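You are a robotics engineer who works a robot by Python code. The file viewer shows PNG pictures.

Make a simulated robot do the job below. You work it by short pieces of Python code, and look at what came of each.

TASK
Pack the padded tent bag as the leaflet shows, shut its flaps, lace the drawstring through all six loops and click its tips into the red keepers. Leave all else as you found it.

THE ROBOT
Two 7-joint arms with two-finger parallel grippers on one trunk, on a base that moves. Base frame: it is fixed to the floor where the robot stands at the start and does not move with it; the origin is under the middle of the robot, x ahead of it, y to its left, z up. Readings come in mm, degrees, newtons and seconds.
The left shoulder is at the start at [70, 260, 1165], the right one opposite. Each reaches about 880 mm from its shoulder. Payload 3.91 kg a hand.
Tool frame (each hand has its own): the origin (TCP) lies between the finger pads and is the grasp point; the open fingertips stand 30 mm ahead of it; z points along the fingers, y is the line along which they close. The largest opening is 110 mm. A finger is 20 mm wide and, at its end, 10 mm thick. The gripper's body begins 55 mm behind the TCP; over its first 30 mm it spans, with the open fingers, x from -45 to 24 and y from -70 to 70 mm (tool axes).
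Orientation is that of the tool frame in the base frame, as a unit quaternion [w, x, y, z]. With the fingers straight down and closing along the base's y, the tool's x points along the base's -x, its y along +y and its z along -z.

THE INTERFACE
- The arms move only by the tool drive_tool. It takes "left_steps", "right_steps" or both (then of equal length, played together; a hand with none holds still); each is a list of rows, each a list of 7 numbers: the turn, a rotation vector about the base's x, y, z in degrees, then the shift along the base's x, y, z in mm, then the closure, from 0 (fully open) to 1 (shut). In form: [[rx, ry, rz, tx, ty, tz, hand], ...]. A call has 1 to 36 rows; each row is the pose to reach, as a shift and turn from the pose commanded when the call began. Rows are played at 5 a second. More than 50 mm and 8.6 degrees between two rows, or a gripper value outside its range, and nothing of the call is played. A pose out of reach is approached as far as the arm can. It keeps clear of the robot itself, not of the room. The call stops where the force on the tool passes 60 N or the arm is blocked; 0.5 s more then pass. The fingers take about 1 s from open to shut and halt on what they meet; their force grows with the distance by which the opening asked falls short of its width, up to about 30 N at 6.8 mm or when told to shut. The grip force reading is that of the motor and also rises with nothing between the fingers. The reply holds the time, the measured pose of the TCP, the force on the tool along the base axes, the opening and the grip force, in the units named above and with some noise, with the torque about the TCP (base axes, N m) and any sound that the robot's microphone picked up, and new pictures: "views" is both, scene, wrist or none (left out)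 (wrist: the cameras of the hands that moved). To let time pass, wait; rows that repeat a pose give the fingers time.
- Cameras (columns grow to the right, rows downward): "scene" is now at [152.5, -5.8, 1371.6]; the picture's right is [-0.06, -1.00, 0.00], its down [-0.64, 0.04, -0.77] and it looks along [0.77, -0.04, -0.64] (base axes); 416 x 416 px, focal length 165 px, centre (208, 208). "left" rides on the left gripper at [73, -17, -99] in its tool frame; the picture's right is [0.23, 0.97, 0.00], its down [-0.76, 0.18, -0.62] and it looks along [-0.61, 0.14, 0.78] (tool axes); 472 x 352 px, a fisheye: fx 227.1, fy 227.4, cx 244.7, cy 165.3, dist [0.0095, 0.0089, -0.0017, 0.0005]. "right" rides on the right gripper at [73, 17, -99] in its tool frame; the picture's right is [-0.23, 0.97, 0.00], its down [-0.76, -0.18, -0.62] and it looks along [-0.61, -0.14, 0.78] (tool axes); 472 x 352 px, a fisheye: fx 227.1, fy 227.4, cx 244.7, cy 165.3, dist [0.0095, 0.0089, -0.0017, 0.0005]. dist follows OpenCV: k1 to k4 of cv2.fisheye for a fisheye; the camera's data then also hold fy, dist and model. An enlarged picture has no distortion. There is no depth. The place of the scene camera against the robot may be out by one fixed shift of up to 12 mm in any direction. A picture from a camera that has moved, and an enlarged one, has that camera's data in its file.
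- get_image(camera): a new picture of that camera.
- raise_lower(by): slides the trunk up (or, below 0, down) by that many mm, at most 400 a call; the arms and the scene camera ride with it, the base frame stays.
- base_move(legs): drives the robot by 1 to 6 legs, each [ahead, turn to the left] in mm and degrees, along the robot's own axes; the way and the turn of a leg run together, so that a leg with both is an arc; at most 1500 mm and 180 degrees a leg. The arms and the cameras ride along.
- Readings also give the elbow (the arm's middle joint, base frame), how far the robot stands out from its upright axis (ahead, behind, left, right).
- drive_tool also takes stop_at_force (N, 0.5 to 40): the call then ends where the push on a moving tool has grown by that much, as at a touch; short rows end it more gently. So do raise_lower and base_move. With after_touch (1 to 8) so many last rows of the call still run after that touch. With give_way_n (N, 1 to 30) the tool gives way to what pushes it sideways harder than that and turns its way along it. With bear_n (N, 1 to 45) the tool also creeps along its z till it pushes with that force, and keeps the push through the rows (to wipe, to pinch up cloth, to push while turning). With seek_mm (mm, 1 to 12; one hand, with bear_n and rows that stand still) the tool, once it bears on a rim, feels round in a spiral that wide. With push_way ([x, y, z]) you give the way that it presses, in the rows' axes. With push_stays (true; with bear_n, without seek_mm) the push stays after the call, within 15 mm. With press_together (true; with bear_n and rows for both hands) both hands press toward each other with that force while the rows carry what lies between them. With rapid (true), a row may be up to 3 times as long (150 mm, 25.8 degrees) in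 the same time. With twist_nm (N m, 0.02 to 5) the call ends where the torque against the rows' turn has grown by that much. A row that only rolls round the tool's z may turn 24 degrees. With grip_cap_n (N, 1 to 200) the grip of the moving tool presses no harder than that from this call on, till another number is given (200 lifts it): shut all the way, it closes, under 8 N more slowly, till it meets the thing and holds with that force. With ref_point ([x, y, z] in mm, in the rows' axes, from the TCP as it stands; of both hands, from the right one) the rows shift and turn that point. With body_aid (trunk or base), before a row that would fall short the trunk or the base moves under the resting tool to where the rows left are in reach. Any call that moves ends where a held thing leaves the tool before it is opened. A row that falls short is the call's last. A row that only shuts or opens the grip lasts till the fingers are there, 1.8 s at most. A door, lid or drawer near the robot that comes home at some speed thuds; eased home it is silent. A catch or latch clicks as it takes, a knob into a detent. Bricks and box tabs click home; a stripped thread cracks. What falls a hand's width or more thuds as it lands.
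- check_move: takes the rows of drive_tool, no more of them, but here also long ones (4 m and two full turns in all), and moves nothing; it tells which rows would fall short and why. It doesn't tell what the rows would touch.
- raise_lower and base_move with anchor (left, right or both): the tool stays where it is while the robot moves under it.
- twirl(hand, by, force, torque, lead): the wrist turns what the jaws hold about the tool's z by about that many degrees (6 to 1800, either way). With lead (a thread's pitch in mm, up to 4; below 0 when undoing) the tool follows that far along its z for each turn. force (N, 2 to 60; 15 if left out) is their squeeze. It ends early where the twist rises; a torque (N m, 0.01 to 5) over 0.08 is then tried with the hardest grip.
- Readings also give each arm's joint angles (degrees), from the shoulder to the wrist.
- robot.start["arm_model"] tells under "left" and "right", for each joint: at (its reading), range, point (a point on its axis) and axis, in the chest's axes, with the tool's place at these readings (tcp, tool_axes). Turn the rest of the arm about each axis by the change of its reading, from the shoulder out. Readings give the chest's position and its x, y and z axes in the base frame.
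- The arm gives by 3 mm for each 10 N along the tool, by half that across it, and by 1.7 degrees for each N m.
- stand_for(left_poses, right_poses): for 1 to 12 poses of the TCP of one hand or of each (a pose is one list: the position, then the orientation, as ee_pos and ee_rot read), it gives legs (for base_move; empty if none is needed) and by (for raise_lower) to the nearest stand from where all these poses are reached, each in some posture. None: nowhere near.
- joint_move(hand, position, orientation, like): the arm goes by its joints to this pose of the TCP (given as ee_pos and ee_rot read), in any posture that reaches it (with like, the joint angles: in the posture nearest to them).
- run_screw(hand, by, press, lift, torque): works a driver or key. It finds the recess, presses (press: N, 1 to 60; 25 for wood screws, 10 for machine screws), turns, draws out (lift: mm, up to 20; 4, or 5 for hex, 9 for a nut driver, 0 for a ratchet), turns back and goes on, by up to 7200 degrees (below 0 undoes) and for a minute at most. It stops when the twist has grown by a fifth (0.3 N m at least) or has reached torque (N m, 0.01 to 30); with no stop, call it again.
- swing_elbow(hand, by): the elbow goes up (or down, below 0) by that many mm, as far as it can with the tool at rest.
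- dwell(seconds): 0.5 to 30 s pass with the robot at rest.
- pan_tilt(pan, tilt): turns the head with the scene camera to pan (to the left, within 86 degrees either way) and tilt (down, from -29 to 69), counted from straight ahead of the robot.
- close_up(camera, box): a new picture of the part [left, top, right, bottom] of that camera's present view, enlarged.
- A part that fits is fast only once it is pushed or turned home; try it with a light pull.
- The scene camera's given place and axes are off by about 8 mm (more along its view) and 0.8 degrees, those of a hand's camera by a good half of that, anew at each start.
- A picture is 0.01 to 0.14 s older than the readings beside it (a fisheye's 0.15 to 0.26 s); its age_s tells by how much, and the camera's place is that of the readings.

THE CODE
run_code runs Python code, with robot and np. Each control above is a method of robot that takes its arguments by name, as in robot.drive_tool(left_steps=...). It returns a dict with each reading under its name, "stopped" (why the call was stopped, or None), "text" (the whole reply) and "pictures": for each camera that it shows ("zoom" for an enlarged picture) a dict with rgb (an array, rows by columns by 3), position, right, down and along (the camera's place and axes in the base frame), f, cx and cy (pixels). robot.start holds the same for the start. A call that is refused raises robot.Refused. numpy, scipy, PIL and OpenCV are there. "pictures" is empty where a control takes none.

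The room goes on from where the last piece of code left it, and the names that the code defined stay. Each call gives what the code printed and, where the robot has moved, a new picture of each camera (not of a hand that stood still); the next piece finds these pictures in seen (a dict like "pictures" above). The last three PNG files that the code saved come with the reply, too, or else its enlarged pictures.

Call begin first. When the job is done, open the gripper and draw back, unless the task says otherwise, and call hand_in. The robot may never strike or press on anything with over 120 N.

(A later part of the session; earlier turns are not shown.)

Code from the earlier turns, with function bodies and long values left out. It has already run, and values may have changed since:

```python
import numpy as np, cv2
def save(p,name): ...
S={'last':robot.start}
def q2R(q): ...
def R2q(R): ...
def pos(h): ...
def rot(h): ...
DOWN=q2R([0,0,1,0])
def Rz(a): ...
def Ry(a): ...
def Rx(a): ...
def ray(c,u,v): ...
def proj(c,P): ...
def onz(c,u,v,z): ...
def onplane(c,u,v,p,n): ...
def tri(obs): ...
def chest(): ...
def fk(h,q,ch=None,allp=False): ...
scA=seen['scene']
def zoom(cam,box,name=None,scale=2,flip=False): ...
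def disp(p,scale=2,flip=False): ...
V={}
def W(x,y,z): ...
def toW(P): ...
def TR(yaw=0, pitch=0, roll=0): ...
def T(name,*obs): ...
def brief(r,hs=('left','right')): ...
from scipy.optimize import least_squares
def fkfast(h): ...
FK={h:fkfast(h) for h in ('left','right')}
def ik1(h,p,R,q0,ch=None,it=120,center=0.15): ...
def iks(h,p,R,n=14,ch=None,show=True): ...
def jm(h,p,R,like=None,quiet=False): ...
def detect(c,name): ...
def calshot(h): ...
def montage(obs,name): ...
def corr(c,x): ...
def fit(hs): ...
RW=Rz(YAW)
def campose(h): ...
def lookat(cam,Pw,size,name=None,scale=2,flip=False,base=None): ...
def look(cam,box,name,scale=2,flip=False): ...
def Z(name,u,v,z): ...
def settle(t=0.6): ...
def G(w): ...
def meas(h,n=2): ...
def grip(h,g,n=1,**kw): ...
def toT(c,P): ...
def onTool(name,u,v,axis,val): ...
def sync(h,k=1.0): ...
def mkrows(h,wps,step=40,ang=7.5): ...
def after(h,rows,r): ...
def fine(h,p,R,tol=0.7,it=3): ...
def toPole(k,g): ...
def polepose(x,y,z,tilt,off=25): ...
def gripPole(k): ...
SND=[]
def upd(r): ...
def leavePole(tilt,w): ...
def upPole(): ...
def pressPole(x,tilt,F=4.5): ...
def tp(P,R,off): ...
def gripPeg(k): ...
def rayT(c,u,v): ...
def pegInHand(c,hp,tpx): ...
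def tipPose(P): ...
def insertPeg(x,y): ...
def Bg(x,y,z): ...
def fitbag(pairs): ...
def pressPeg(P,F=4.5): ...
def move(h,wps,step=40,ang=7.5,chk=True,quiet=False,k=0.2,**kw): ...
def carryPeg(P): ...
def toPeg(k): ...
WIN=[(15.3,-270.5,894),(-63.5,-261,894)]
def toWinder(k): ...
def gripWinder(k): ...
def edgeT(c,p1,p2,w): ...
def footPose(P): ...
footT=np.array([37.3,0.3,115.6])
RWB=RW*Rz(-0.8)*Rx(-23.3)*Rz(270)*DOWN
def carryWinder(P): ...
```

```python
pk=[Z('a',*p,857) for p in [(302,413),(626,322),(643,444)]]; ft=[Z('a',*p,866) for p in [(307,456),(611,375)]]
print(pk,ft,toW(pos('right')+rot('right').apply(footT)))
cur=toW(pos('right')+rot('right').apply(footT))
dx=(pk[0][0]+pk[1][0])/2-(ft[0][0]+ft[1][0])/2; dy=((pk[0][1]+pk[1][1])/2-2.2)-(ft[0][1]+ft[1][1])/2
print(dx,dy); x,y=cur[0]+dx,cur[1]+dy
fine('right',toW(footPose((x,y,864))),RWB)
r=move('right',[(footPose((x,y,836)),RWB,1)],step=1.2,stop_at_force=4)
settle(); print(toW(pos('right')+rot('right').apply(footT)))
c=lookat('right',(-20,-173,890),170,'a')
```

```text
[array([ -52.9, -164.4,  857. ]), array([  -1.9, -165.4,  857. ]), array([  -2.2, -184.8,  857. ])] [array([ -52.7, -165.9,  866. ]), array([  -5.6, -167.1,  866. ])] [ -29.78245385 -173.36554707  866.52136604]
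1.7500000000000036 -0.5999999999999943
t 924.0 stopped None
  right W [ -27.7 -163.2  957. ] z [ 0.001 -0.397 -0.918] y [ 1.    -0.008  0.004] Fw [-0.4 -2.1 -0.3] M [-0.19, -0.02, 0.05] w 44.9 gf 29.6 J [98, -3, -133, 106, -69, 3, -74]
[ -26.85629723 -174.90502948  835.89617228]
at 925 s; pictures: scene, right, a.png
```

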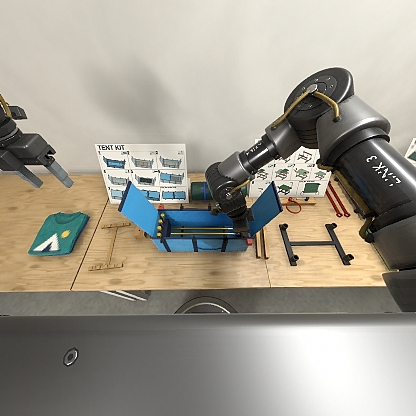

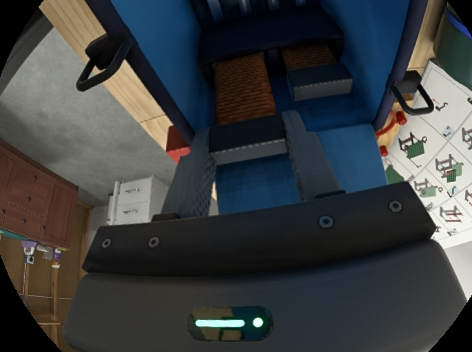

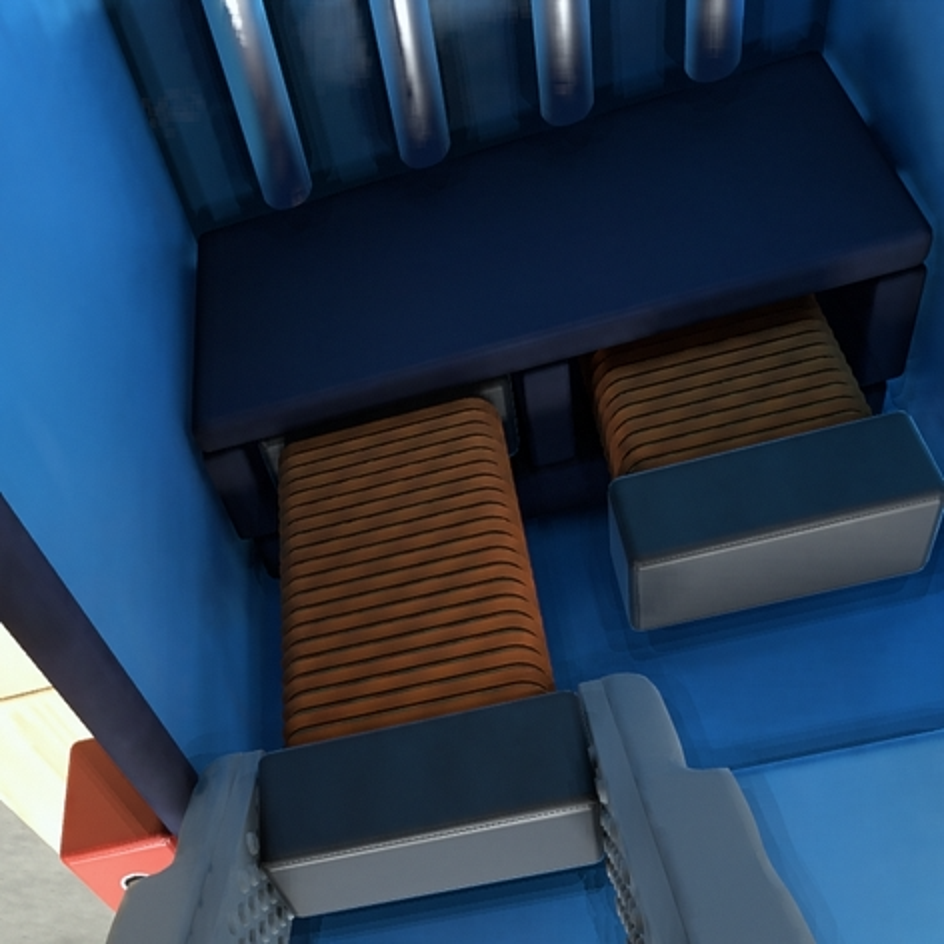

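```python
sync('right'); move('right',[(pos('right')+RW.apply([1.5,-1,0]),None,1)],step=2,quiet=True)
grip('right',G(50),3)
sync('right'); move('right',[(pos('right')+RW.apply([2,0,10]),None,None),(pos('right')+RW.apply([4,3,40]),None,None)],step=4,stop_at_force=4); settle()
c=lookat('right',(0,-173,890),170,'a')
RQ=TR(270,0,-10)
for x in (-27,30):
    move('right',[(tp((x,-170,955),RQ,30),RQ,1)],step=10,ang=4,quiet=True)
    r=move('right',[(tp((x,-172,918),RQ,30),RQ,1)],step=3,stop_at_force=5,quiet=True)
    if not r['stopped']: r=move('right',[(tp((x,-172,898),RQ,30),RQ,1)],step=0.8,stop_at_force=6)
    sync('right'); move('right',[(pos('right')+[0,0,45],None,None)],step=8,quiet=True)
move('right',[(W(0,-120,1030),TR(270,0,-5),G(80))],quiet=True); settle()
c=lookat('right',(0,-150,880),190,'c')
```

```text
t 926.1 stopped None
  right W [ -27.3 -164.6  956. ] z [-0.005 -0.391 -0.92 ] y [ 1.    -0.01  -0.001] Fw [ 1.1 -0.2  1.4] M [0.0, 0.0, -0.01] w 49.9 gf 0.1 J [98, -3, -133, 106, -69, 3, -75]
t 928.9 stopped None
  right W [ -21.7 -159.8  994.9] z [-0.002 -0.392 -0.92 ] y [ 1.    -0.01   0.002] Fw [0.4 0.1 0.5] M [0.02, 0.03, -0.04] w 49.9 gf 0.0 J [102, -2, -130, 109, -71, 6, -74]
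t 938.4 stopped stopped in row 20 (right hand): the force on the tool changed by as much as was asked; the commanded pose now lies on the row's line, as far along as the tool got
  right W [ -25.8 -166.2  936.2] z [ 0.002 -0.17  -0.986] y [ 1.    -0.005  0.003] Fw [-0.2  0.  -0.4] M [0.0, 0.03, -0.01] w 0.0 gf 23.5 J [92, 10, -125, 109, -66, -8, -83]
t 948.7 stopped stopped in row 18 (right hand): the force on the tool changed by as much as was asked; the commanded pose now lies on the row's line, as far along as the tool got
  right W [  30.1 -165.   937. ] z [ 0.002 -0.181 -0.984] y [1.    0.007 0.001] Fw [0.7 0.3 0.3] M [-0.04, 0.01, -0.01] w 0.0 gf 23.7 J [92, 9, -125, 97, -66, -2, -94]
at 952 s; pictures: scene, right, a.png, c.png
```

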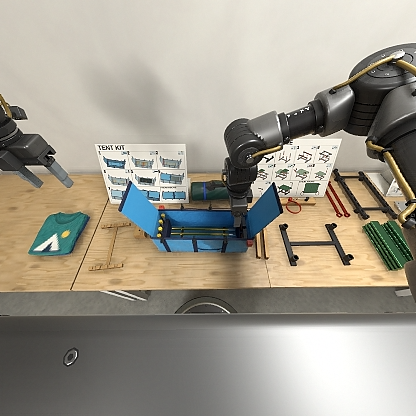

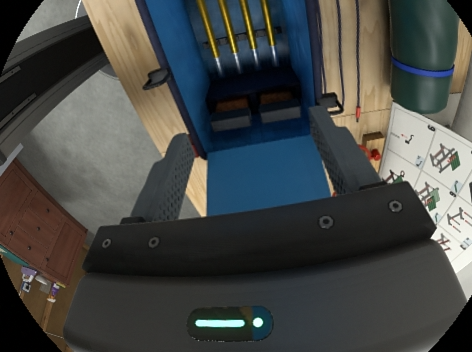

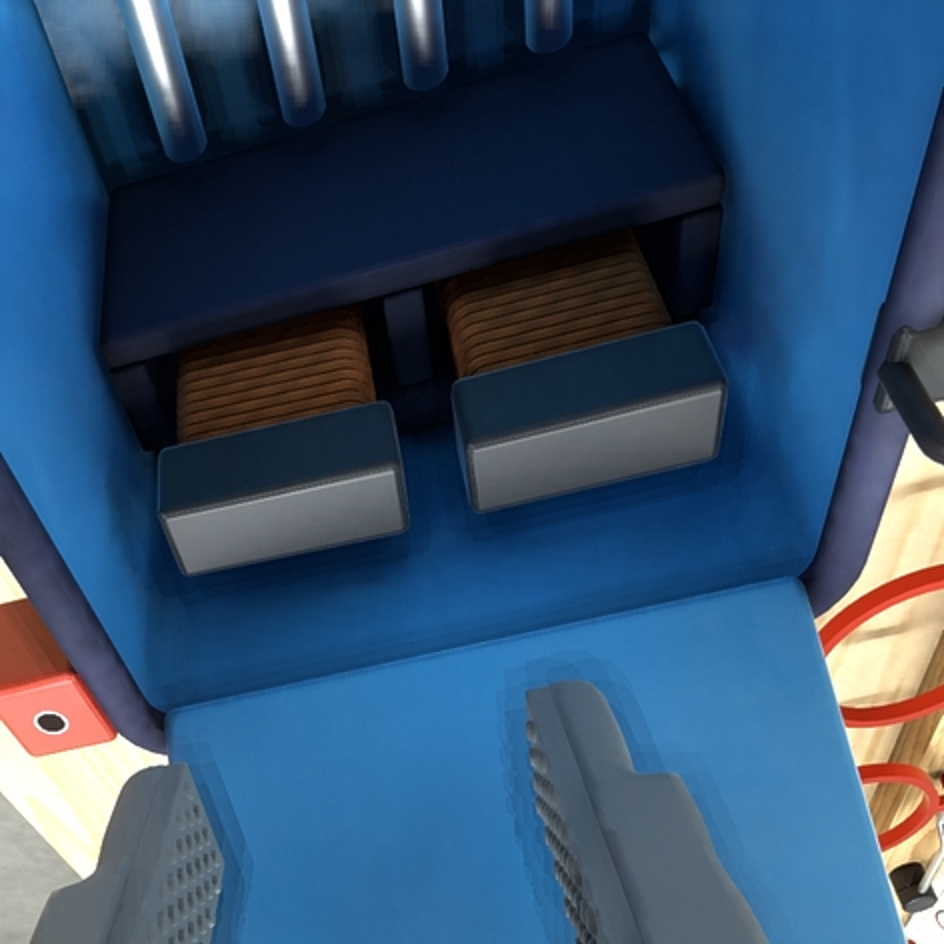

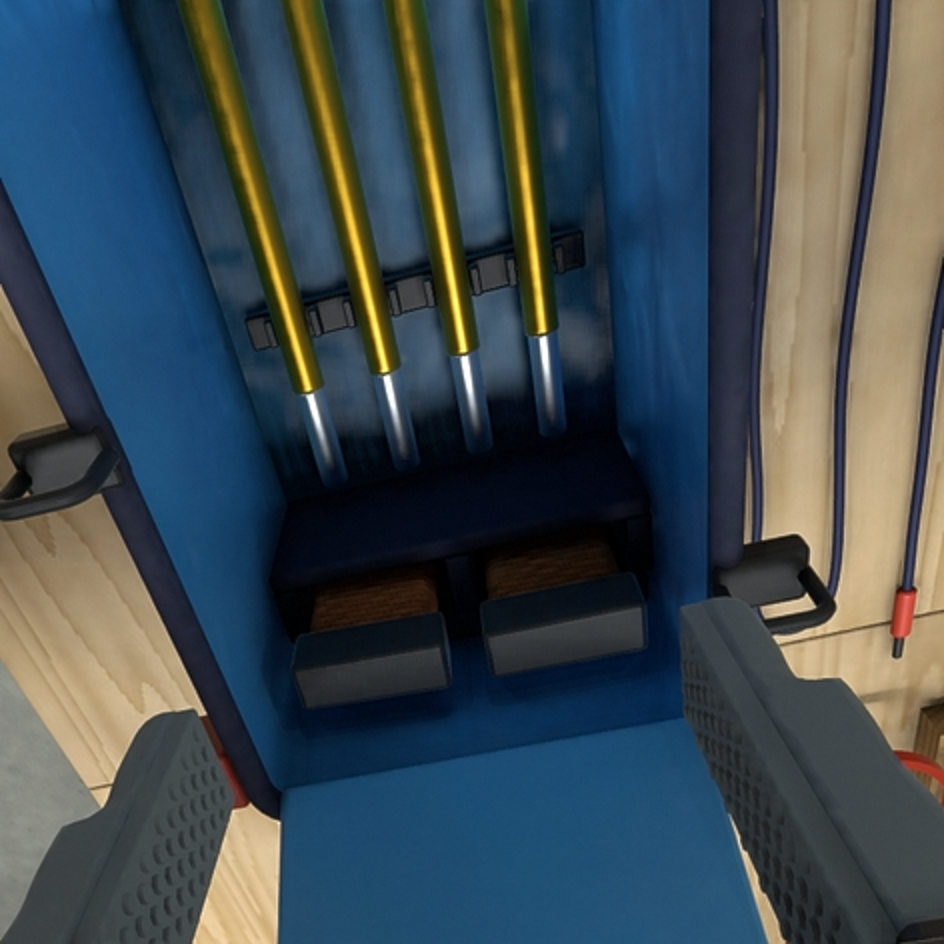

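```python
move('right',[(W(0,-90,1100),TR(240),0),(W(160,-60,1130),TR(180,25),0)],quiet=True); settle()
c=lookat('right',(250,-40,840),250,'Ra')
move('right',[(W(150,-40,1050),TR(180,35),0)],quiet=True); settle()
c=lookat('right',(250,-40,840),280,'Rb')
c=lookat('scene',(240,-40,840),70,'Rc')
```

```text
at 958 s; pictures: scene, right, Ra.png, Rb.png, Rc.png
```

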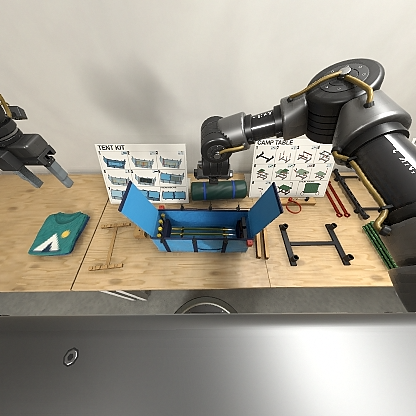

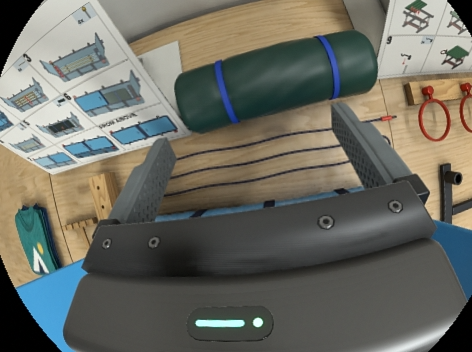

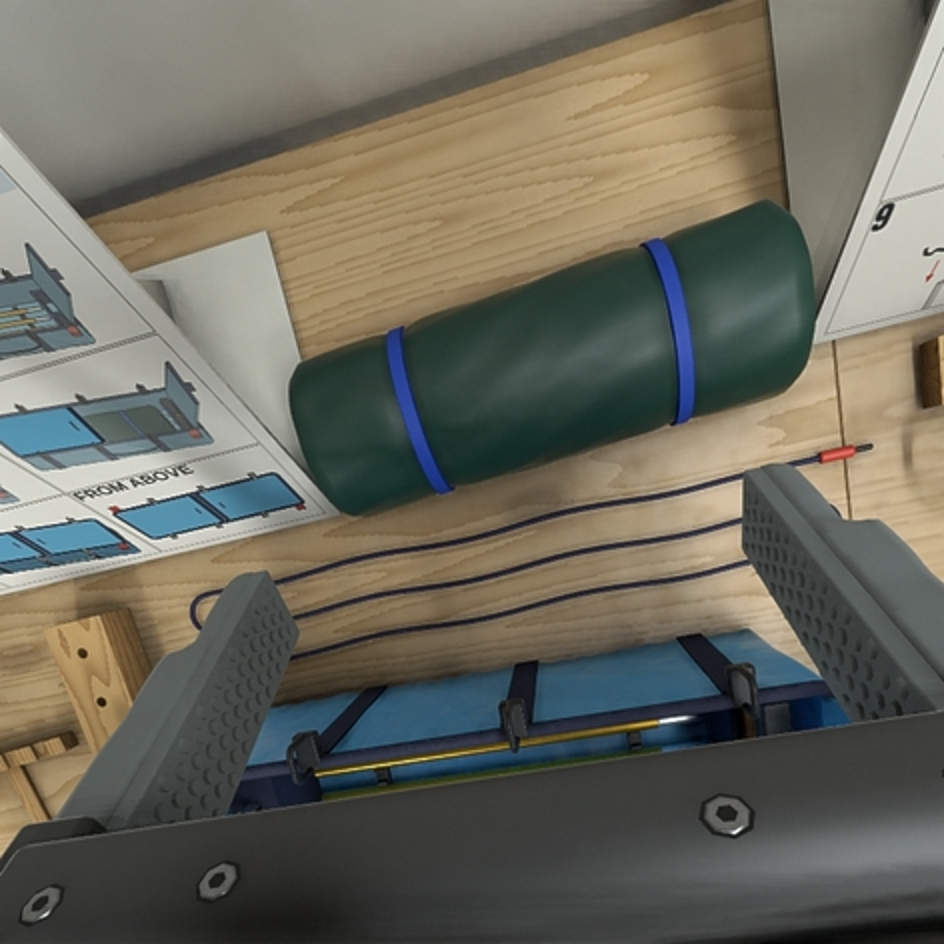

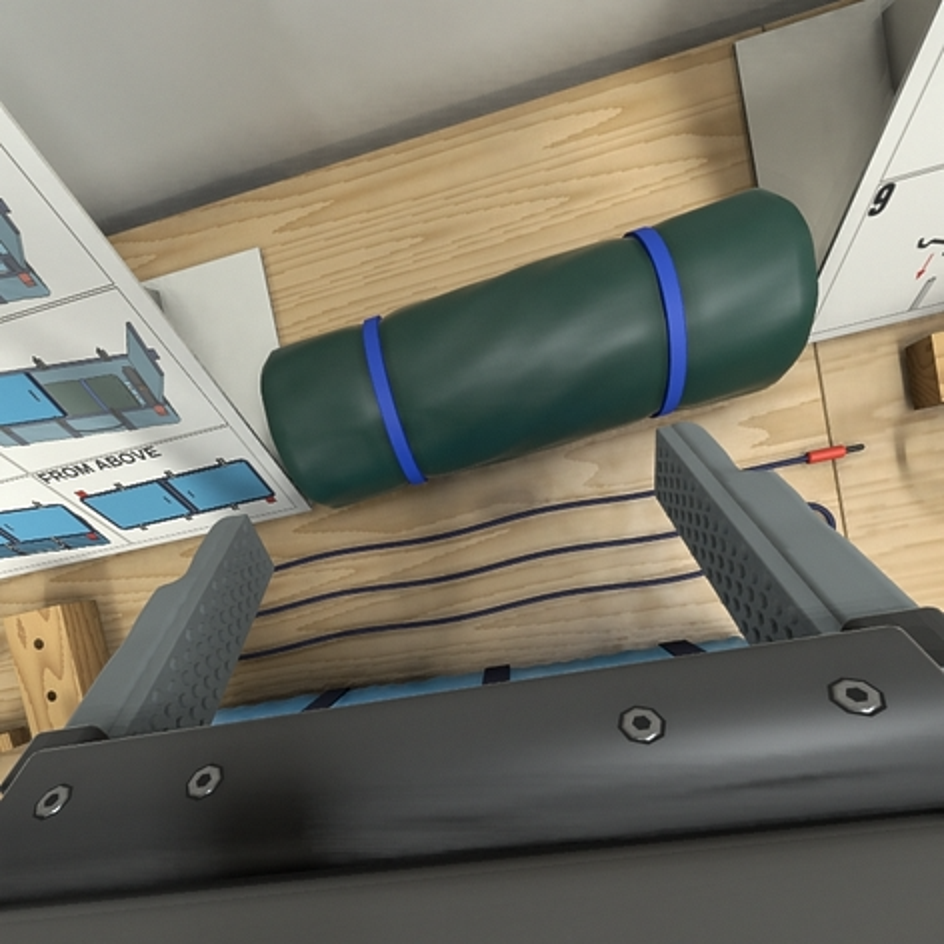

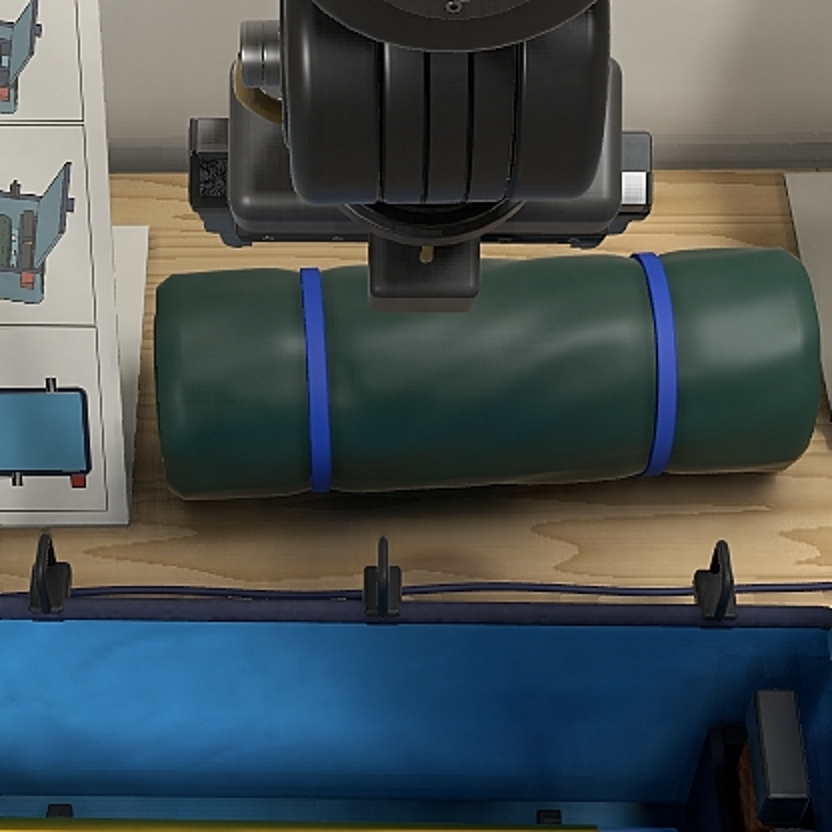

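```python
sil=[('Ra',395,327),('Ra',447,493),('Ra',653,240),('Ra',681,423),('Ra',540,276),('Ra',570,455),('Rb',373,317),('Rb',417,484),('Rb',640,229),('Rb',662,416),('Rb',510,270),('Rb',550,447)]
def res(x):
    a=np.array([x[1],1,0.]);a/=np.linalg.norm(a); P=W(x[0],-80,790.5+x[2]); A=RW.apply(a); out=[]
    for n,u,v in sil:
        o,d=ray(V[n],u,v); nn=np.cross(d,A); out.append(abs((P-o)@nn)/np.linalg.norm(nn)-x[2])
    return out
s=least_squares(res,[260,0,48]); print(s.x,np.round(s.fun,1),np.degrees(np.arctan(s.x[1])))
zc=790.5+s.x[2]
print('straps',Z('Ra',410,408,zc+s.x[2]),Z('Ra',680,320,zc+s.x[2]),Z('Rb',385,395,zc+s.x[2]),Z('Rb',674,300,zc+s.x[2]))
print('ends',Z('Ra',300,440,zc+s.x[2]-8),Z('Ra',813,280,zc+s.x[2]-8),Z('Rb',272,430,zc+s.x[2]-8),Z('Rb',815,270,zc+s.x[2]-8))
print('leaflets',Z('Rb',312,510,791),Z('Rb',812,343,791),Z('Rb',260,248,791),Z('Rb',736,43,791),'table back',Z('Rb',400,145,790))
for yaw in (90,270):
  for pit in (0,10,20):
    print(yaw,pit); iks('right',W(265,-85,850),TR(yaw,pit),n=4)
print(S['last']['chest position'],toW(S['last']['chest position']))
```

```text
[255.07022241  -0.05232413  50.13653887] [ 0.7  0.3 -0.2 -0.4  1.1 -0.8 -0.7  0.4 -0.9  0.3  0.1  0.3] -2.9952201421932148
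straps [247.3  -5.2 890.8] [ 255.7 -153.7  890.8] [241.6  -4.9 890.8] [ 252.3 -153.4  890.8]
ends [246.9  64.4 882.8] [ 259.6 -222.5  882.8] [240.5  63.6 882.8] [ 252.5 -220.9  882.8]
leaflets [205.2  83.9 791. ] [ 240.7 -264.9  791. ] [397.5  82.6 791. ] [ 433.  -249.9  791. ] table back [437.3 -31.  790. ]
90 0
90 10
90 20
    [ 69 -18 142  14  22  33 140] margin 5 elbowW [ -51. -173. 1182.]
270 0
270 10
270 20
    [ 69 -17 141  13  22  33 -39] margin 6 elbowW [ -52. -176. 1179.]
[217.1, -238.4, 1334.6] [-455.44174989  -11.41827575 1334.6       ]
at 958 s; pictures: none, as the robot has not moved
```

```python
for u,v in [(281,279),(144,346),(158,343)]: print(np.round(toW(onz(scA,u,v,0))))
move('right',[(W(0,-80,1200),TR(180,0),0)],quiet=True)
move('left',[(W(-260,330,1000),TR(180,-10),None)],quiet=True); settle()
c=look('left',[150,0,472,240],'a')
for dx,dz,pit in [(60,-100,15),(80,-100,10),(100,-60,5),(60,-150,20)]:
    cp,cR=chest(); ch=(cp+RW.apply([dx,0,dz]),cR)
    print(dx,dz,pit)
    for P,R in [((250,-80,862),TR(273,pit)),((240,-80,1040),TR(273,pit)),((0,0,1040),TR(270,0)),((0,0,885),TR(270,0))]:
        q,e,m,el=ik1('right',W(*P),R,[90,0,-120,80,-50,10,-90],ch); print('   ',P,np.round(q),round(e),round(m))
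```

```text
[  72. -524.    0.]
[-161.  586.    0.]
[-164.  497.    0.]
CHECK: left hand would fall short: row 5, 6, 7, 8, 9 (row 5: joint 3, 4 at its end (1 is at the shoulder); short by 25.0 mm and 1.0 degrees; the last pose is in reach with the trunk moved by -400.0 mm; with body_aid the robot looks for a place from which the rows are in reach)
Traceback (most recent call last):
  File "code89", line 4, in <module>
    move('left',[(W(-260,330,1000),TR(180,-10),None)],quiet=True); settle()
    ~~~~^^^^^^^^^^^^^^^^^^^^^^^^^^^^^^^^^^^^^^^^^^^^^^^^^^^^^^^^^
  File "code62", line 12, in move
    print('CHECK:',t); raise Exception('not in reach')
                       ^^^^^^^^^^^^^^^^^^^^^^^^^^^^^^^
Exception: not in reach
at 960 s; pictures: scene, right
```

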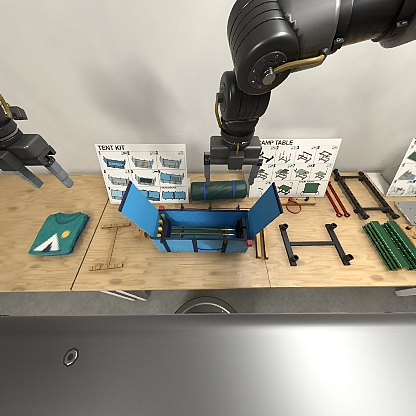

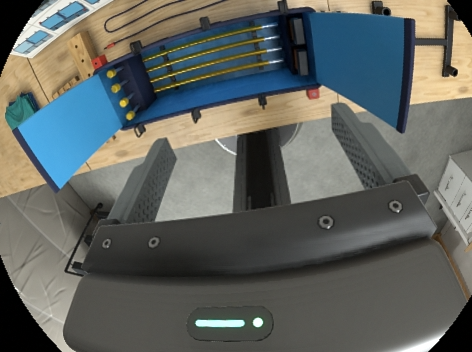

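```python
for dx,dz,pit in [(60,-100,15),(80,-100,10),(80,-50,15),(100,-60,5),(60,-150,20)]:
    cp,cR=chest(); ch=(cp+RW.apply([dx,0,dz]),cR)
    print(dx,dz,pit)
    for P,R in [((250,-80,862),TR(273,pit)),((240,-80,1040),TR(273,pit)),((0,0,1040),TR(270,0)),((0,0,885),TR(270,0))]:
        q,e,m,el=ik1('right',W(*P),R,[90,0,-120,80,-50,10,-90],ch); print('   ',P,np.round(q),round(e),round(m))
```

```text
60 -100 15
    (250, -80, 862) [  86.    3. -109.   62.  -64.   -8. -122.] 0 20
    (240, -80, 1040) [ 109.    4. -115.   77.  -67.   10. -109.] 0 17
    (0, 0, 1040) [ 117.   -3. -107.  113.  -62.   18.  -64.] 0 20
    (0, 0, 885) [  94.   -5. -113.  106.  -66.   -3.  -70.] 0 18
80 -100 10
    (250, -80, 862) [  87.    3. -111.   64.  -65.   -2. -119.] 0 19
    (240, -80, 1040) [ 111.    4. -117.   78.  -67.   16. -108.] 0 17
    (0, 0, 1040) [ 117.   -3. -106.  117.  -62.   17.  -59.] 0 20
    (0, 0, 885) [  94.   -6. -113.  109.  -66.   -4.  -66.] 0 17
80 -50 15
    (250, -80, 862) [  79.    4. -107.   63.  -62.  -15. -124.] 0 22
    (240, -80, 1040) [ 104.    6. -114.   82.  -66.    2. -106.] 0 18
    (0, 0, 1040) [ 110.   -5. -109.  116.  -63.    9.  -60.] 0 18
    (0, 0, 885) [  86.   -6. -115.  104.  -67.  -10.  -71.] 0 17
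100 -60 5
    (250, -80, 862) [  83.    1. -112.   60.  -65.    0. -122.] 0 19
    (240, -80, 1040) [ 107.    4. -117.   79.  -67.   16. -107.] 0 17
    (0, 0, 1040) [ 112.   -5. -107.  120.  -63.   10.  -56.] 0 18
    (0, 0, 885) [  87.   -7. -115.  108.  -67.  -10.  -66.] 0 16
60 -150 20
    (250, -80, 862) [  91.    5. -109.   73.  -65.  -12. -115.] 0 19
    (240, -80, 1040) [ 115.    5. -115.   81.  -67.    9. -106.] 0 17
    (0, 0, 1040) [ 123.   -1. -105.  113.  -62.   25.  -64.] 0 22
    (0, 0, 885) [ 102.   -5. -112.  110.  -65.    4.  -67.] 0 18
at 960 s; pictures: none, as the robot has not moved
```

```python
r=upd(robot.base_move(legs=[[80,0]])); r=upd(robot.raise_lower(by=-70)); brief(r); sync('left'); sync('right')
print(toW(r['chest position']))
def rectpts(a,b,c,n=12):
    a,b,c=map(np.array,(a,b,c)); return np.array([W(*(a+(b-a)*i/n+(c-a)*j/n)) for i in range(n+1) for j in range(n+1)])
OBST={'flapL':rectpts((-62,195,930),(68,195,930),(-62,258,1122)),'flapR':rectpts((-62,-192,930),(66,-192,930),(-62,-255,1122)),
      'leafL':rectpts((205,84,791),(205,500,791),(300,84,1075)),'leafR':rectpts((240,-265,791),(275,-680,791),(335,-255,1075)),
      'bag':np.vstack([rectpts((-75,-195,930),(80,-195,930),(-75,195,930))])}
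def armclear(h,q,ch=None):
    cp,cR=ch if ch is not None else chest(); P,Tm,pts,ax=FK[h](np.array(q,float)); pts=[cp+cR@p for p in pts]
    segs=[(pts[1],pts[3],70),(pts[3],pts[4],65),(pts[4],pts[5],60),(pts[5],pts[6],50)]; out={}
    for n,Pt in OBST.items():
        m=1e9
        for a,b,rad in segs:
            t=np.clip((Pt-a)@(b-a)/((b-a)@(b-a)),0,1); m=min(m,np.linalg.norm(Pt-(a+t[:,None]*(b-a)),axis=1).min()-rad)
        out[n]=round(m)
    return out
for P,R in [((250,-80,862),TR(273,10)),((240,-80,1040),TR(273,10)),((0,0,1040),TR(270,0)),((0,0,885),TR(270,0))]:
    q,e,m,el=ik1('right',W(*P),R,S['last']['right_joint angles']); print(P,np.round(q),round(e),np.round(toW(el)),armclear('right',q))
```

```text
t 963.3 stopped None
  left W [  51.   381.7 1150.5] z [-0.    -0.004 -1.   ] y [ 0.005 -1.     0.004] Fw [-0.5  0.1  0.6] M [0.0, -0.01, 0.03] w 69.6 gf 0.1 J [139, 53, -129, 120, -79, 25, -30]
  right W [  80.3  -83.2 1129.3] z [ 0.006  0.004 -1.   ] y [-0.003 -1.    -0.004] Fw [-0.2  0.5 -0.4] M [0.0, -0.04, 0.03] w 109.6 gf 0.1 J [121, 11, -106, 110, -70, 24, 10]
[-376.71226141  -11.8153187  1264.        ]
(250, -80, 862) [  83.    2. -110.   60.  -64.   -5. -123.] 0 [  69. -253. 1208.] {'flapL': 274, 'flapR': 16, 'leafL': 119, 'leafR': 145, 'bag': 111}
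(240, -80, 1040) [ 107.    4. -116.   77.  -67.   12. -108.] 0 [  61. -268. 1363.] {'flapL': 318, 'flapR': 131, 'leafL': 159, 'leafR': 183, 'bag': 229}
(0, 0, 1040) [ 113.   -4. -108.  116.  -63.   12.  -60.] 0 [  43. -214. 1403.] {'flapL': 212, 'flapR': 152, 'leafL': 277, 'leafR': 371, 'bag': 195}
(0, 0, 885) [  89.   -6. -114.  106.  -67.   -7.  -69.] 0 [  67. -203. 1246.] {'flapL': 164, 'flapR': 63, 'leafL': 230, 'leafR': 252, 'bag': 40}
at 963 s; pictures: scene, right, left
```

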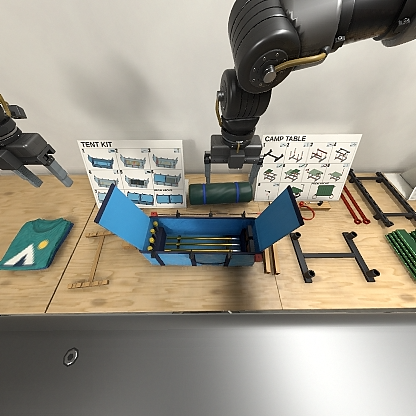

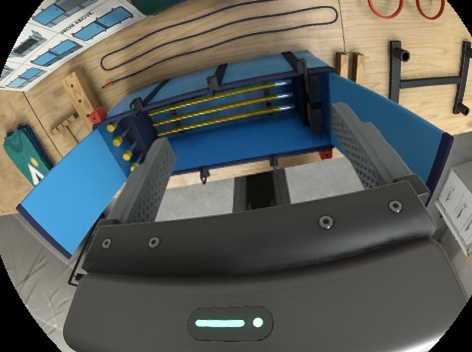

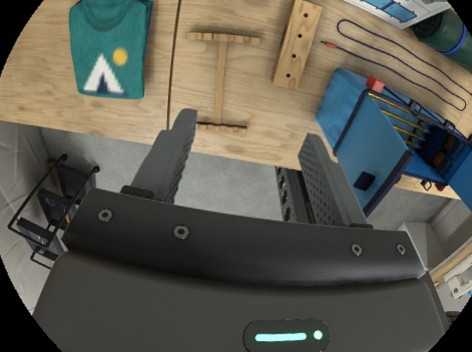

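```python
for dz in (0,30,60):
  for pit in (0,5,10):
    cp,cR=chest(); ch=(cp+[0,0,dz],cR)
    q,e,m,el=ik1('right',W(254,-80,864),TR(273,pit),S['last']['right_joint angles'],ch); print(dz,pit,np.round(q),round(e),np.round(toW(el)),armclear('right',q,ch))
```

```text
0 0 [  85.   -6. -121.   43.  -64.   18. -128.] 0 [  64. -202. 1213.] {'flapL': 287, 'flapR': 35, 'leafL': 107, 'leafR': 130, 'bag': 138}
0 5 [  84.   -2. -114.   51.  -64.    6. -126.] 0 [  68. -229. 1213.] {'flapL': 283, 'flapR': 24, 'leafL': 113, 'leafR': 136, 'bag': 127}
0 10 [  83.    1. -111.   58.  -64.   -4. -123.] 0 [  69. -250. 1209.] {'flapL': 276, 'flapR': 17, 'leafL': 117, 'leafR': 143, 'bag': 115}
30 0 [  81.   -9. -124.   36.  -62.   20. -130.] 0 [  57. -188. 1219.] {'flapL': 284, 'flapR': 48, 'leafL': 106, 'leafR': 130, 'bag': 138}
30 5 [  80.   -3. -114.   46.  -63.    5. -129.] 0 [  63. -219. 1218.] {'flapL': 283, 'flapR': 32, 'leafL': 113, 'leafR': 136, 'bag': 127}
30 10 [  79.    0. -110.   54.  -62.   -5. -127.] 0 [  64. -243. 1214.] {'flapL': 276, 'flapR': 23, 'leafL': 117, 'leafR': 143, 'bag': 115}
60 0 [  77.  -12. -132.   30.  -57.   25. -129.] 0 [  46. -171. 1225.] {'flapL': 278, 'flapR': 63, 'leafL': 104, 'leafR': 130, 'bag': 138}
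60 5 [  77.   -6. -116.   39.  -61.    6. -132.] 0 [  55. -205. 1225.] {'flapL': 283, 'flapR': 44, 'leafL': 113, 'leafR': 136, 'bag': 127}
60 10 [  76.   -1. -110.   48.  -60.   -6. -131.] 0 [  58. -233. 1221.] {'flapL': 276, 'flapR': 32, 'leafL': 117, 'leafR': 143, 'bag': 115}
at 963 s; pictures: none, as the robot has not moved
```

```python
RR=TR(273,2)
move('right',[(W(200,-80,1100),TR(240,2),0),(W(252,-80,1020),RR,0),(W(254,-80,945),RR,0)],step=25)
fine('right',(254,-80,940),RR); print(np.round(toW(S['last']['right_elbow'])),armclear('right',S['last']['right_joint angles']))
c=look('right',[90,0,400,260],'a'); c=lookat('scene',(240,-120,940),130,'b')
```

```text
t 968.1 stopped None
  right W [256.1 -79.2 945.4] z [ 0.031 -0.001 -1.   ] y [0.998 0.056 0.031] Fw [ 0.6 -0.8  0.3] M [0.01, 0.03, 0.02] w 109.6 gf 0.0 J [98, -4, -129, 60, -58, 24, -114]
[  71. -224. 1298.] {'flapL': 301, 'flapR': 95, 'leafL': 120, 'leafR': 142, 'bag': 173}
at 974 s; pictures: scene, right, a.png, b.png
```

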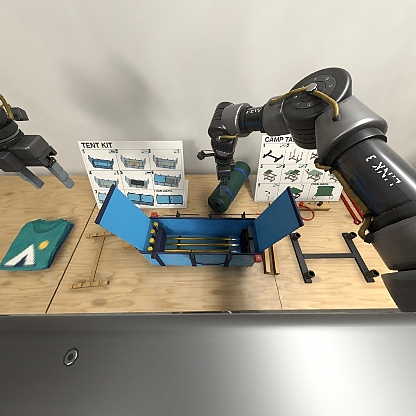

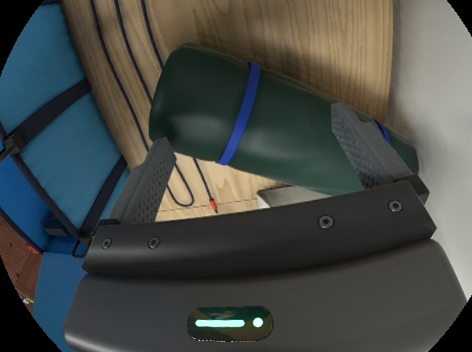

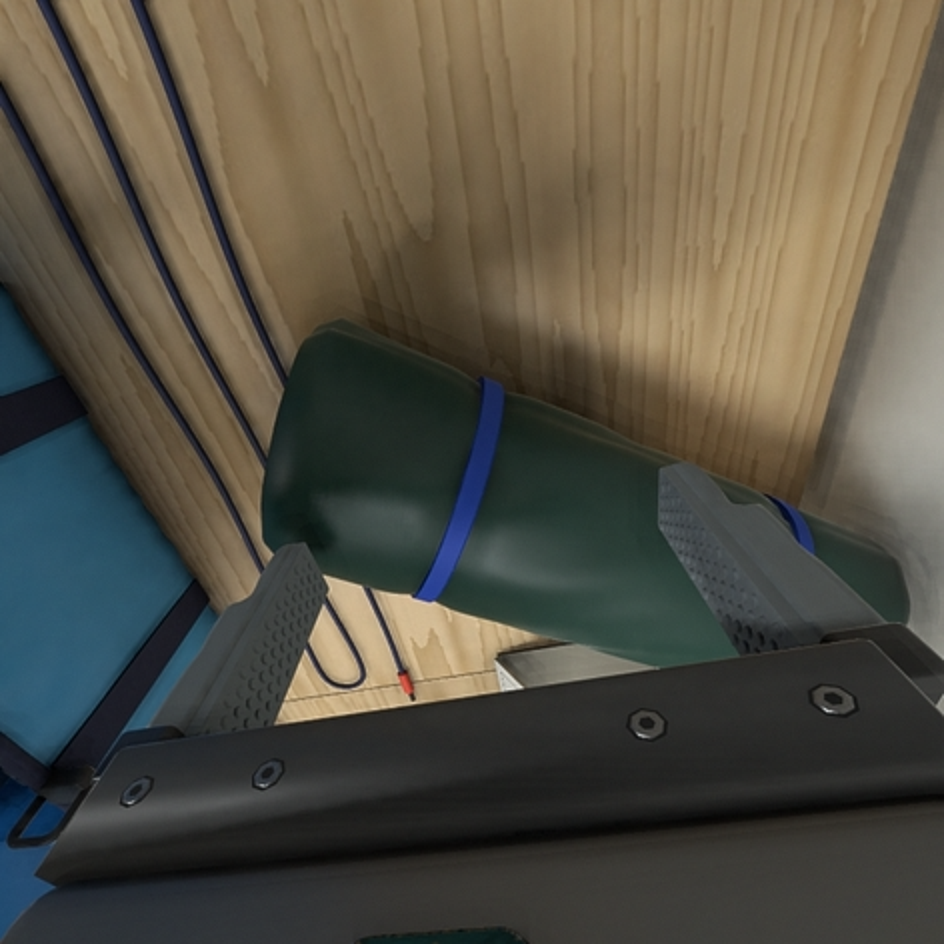

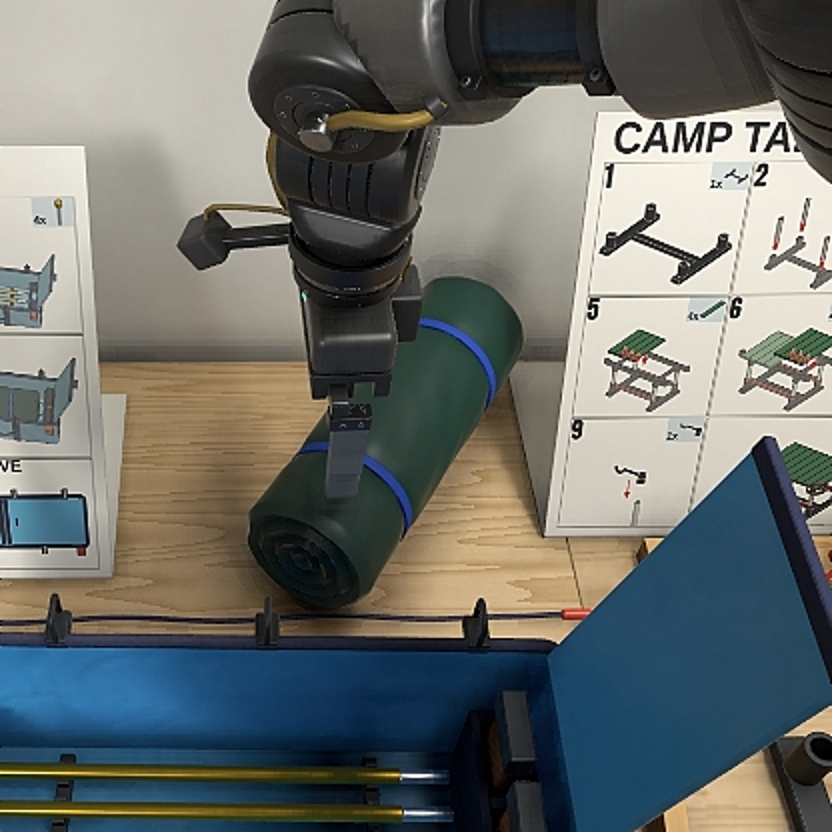

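```python
print(SND[-3:])
move('right',[(W(230,-80,1060),RR,0)],step=30)
c=lookat('scene',(280,-120,840),100,'a')
settle(2)
c=lookat('scene',(280,-120,840),100,'b')
c=look('right',[120,0,440,260],'c')
```

```text
[(473.6, 'heard: snap'), (491.9, 'heard: pop'), (529.2, 'heard: snap')]
t 975.2 stopped None
  right W [ 229.6  -79.4 1058.1] z [ 0.032 -0.003 -0.999] y [0.998 0.054 0.032] Fw [-0.1  0.3  0.9] M [0.03, 0.03, -0.05] w 109.6 gf 0.1 J [111, 1, -122, 73, -64, 27, -110]
at 977 s; pictures: scene, right, a.png, b.png, c.png
```

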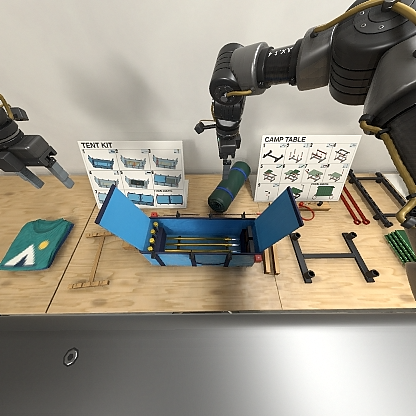

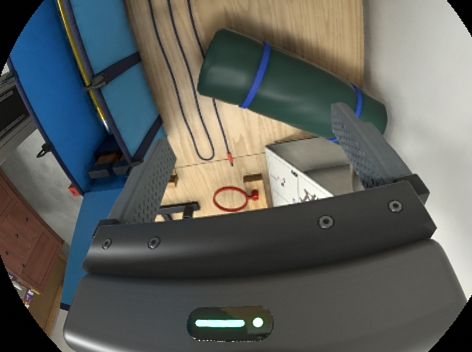

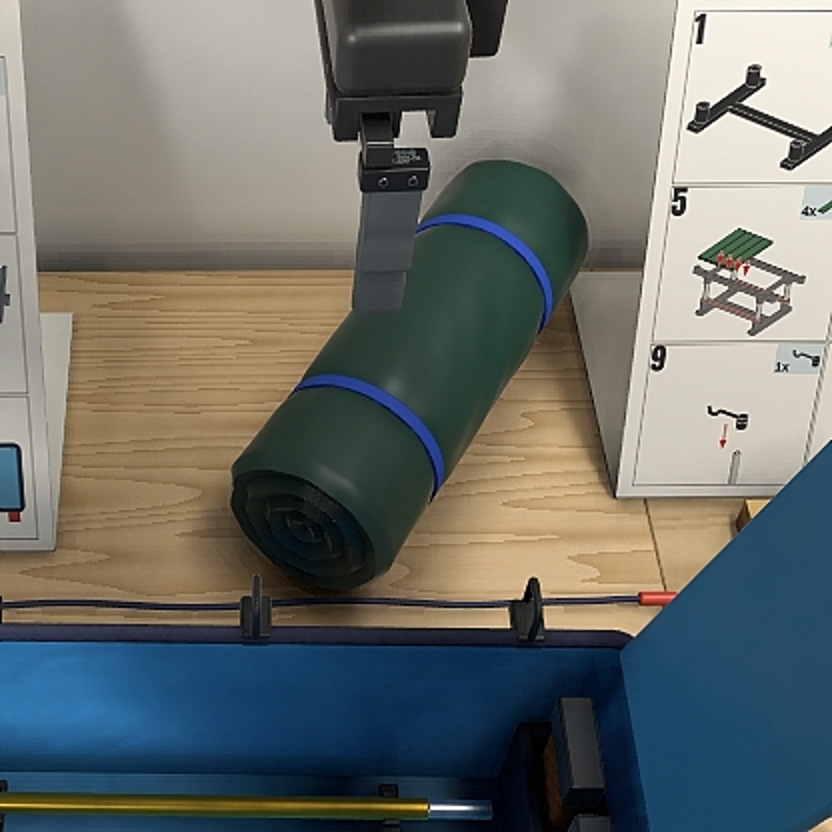

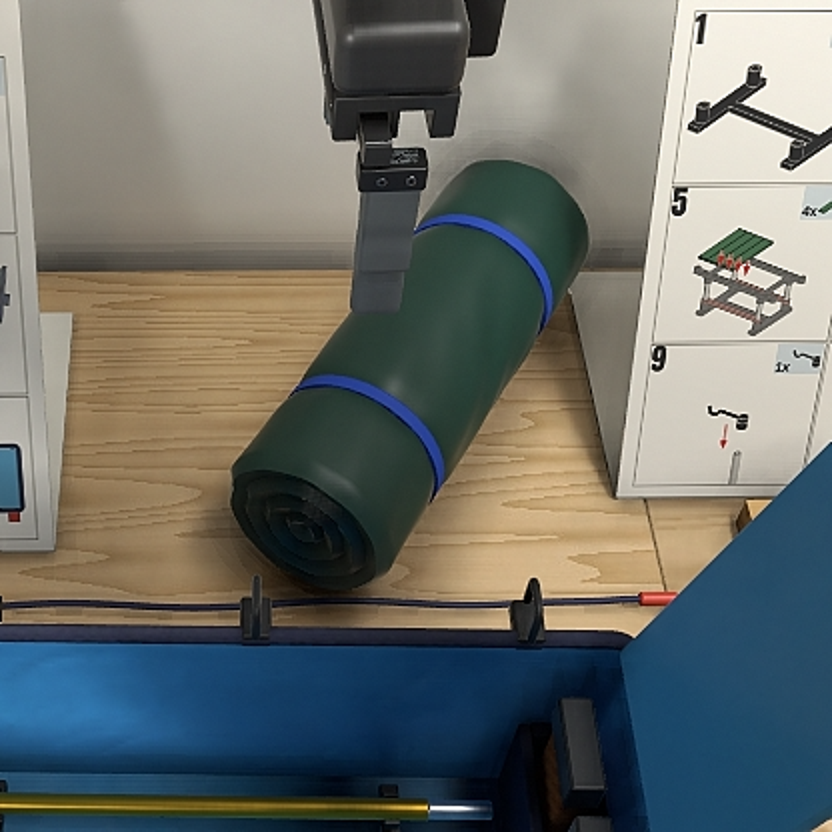

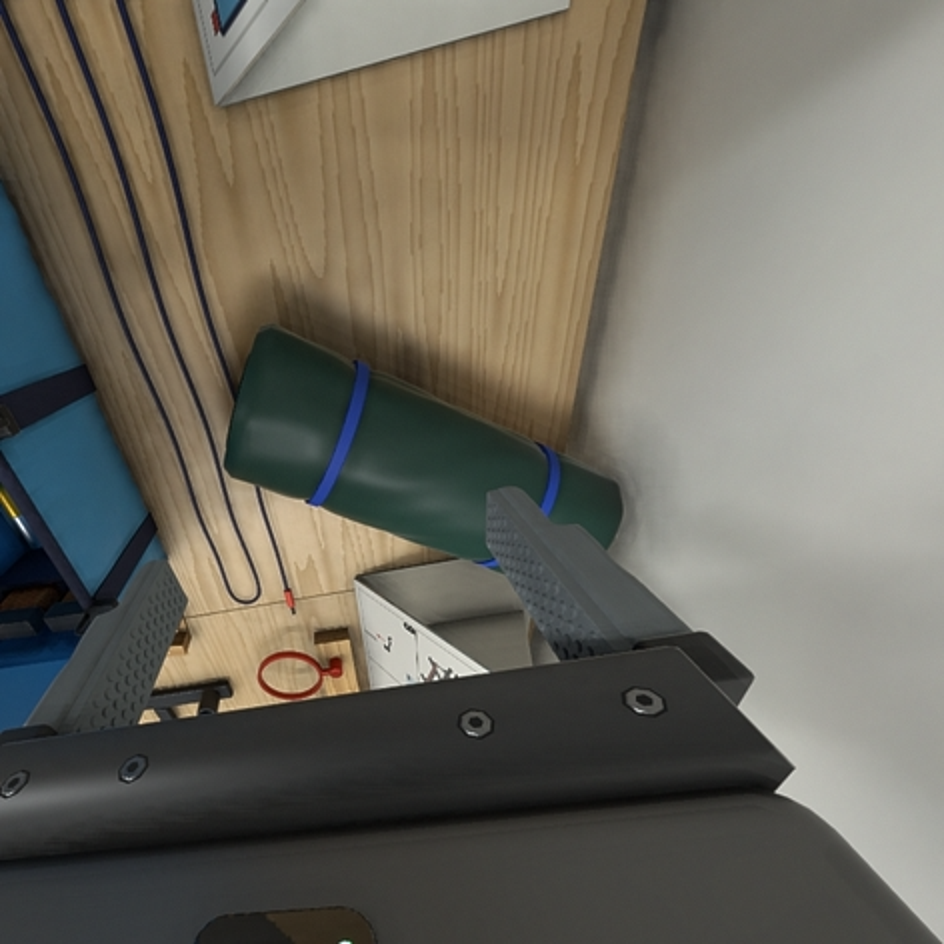

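```python
V['Rd']=V['c']
move('right',[(W(250,-110,1060),TR(325,8),0)],step=30); settle()
c=lookat('right',(320,-140,840),290,'Re')
```

```text
t 979.1 stopped None
  right W [ 250.7 -109.4 1058.2] z [ 0.136  0.002 -0.991] y [0.565 0.822 0.079] Fw [-0.5  0.1  0.1] M [-0.02, 0.01, -0.02] w 109.6 gf 0.1 J [116, 3, -133, 79, -51, 25, -156]
at 980 s; pictures: scene, right, Re.png
```

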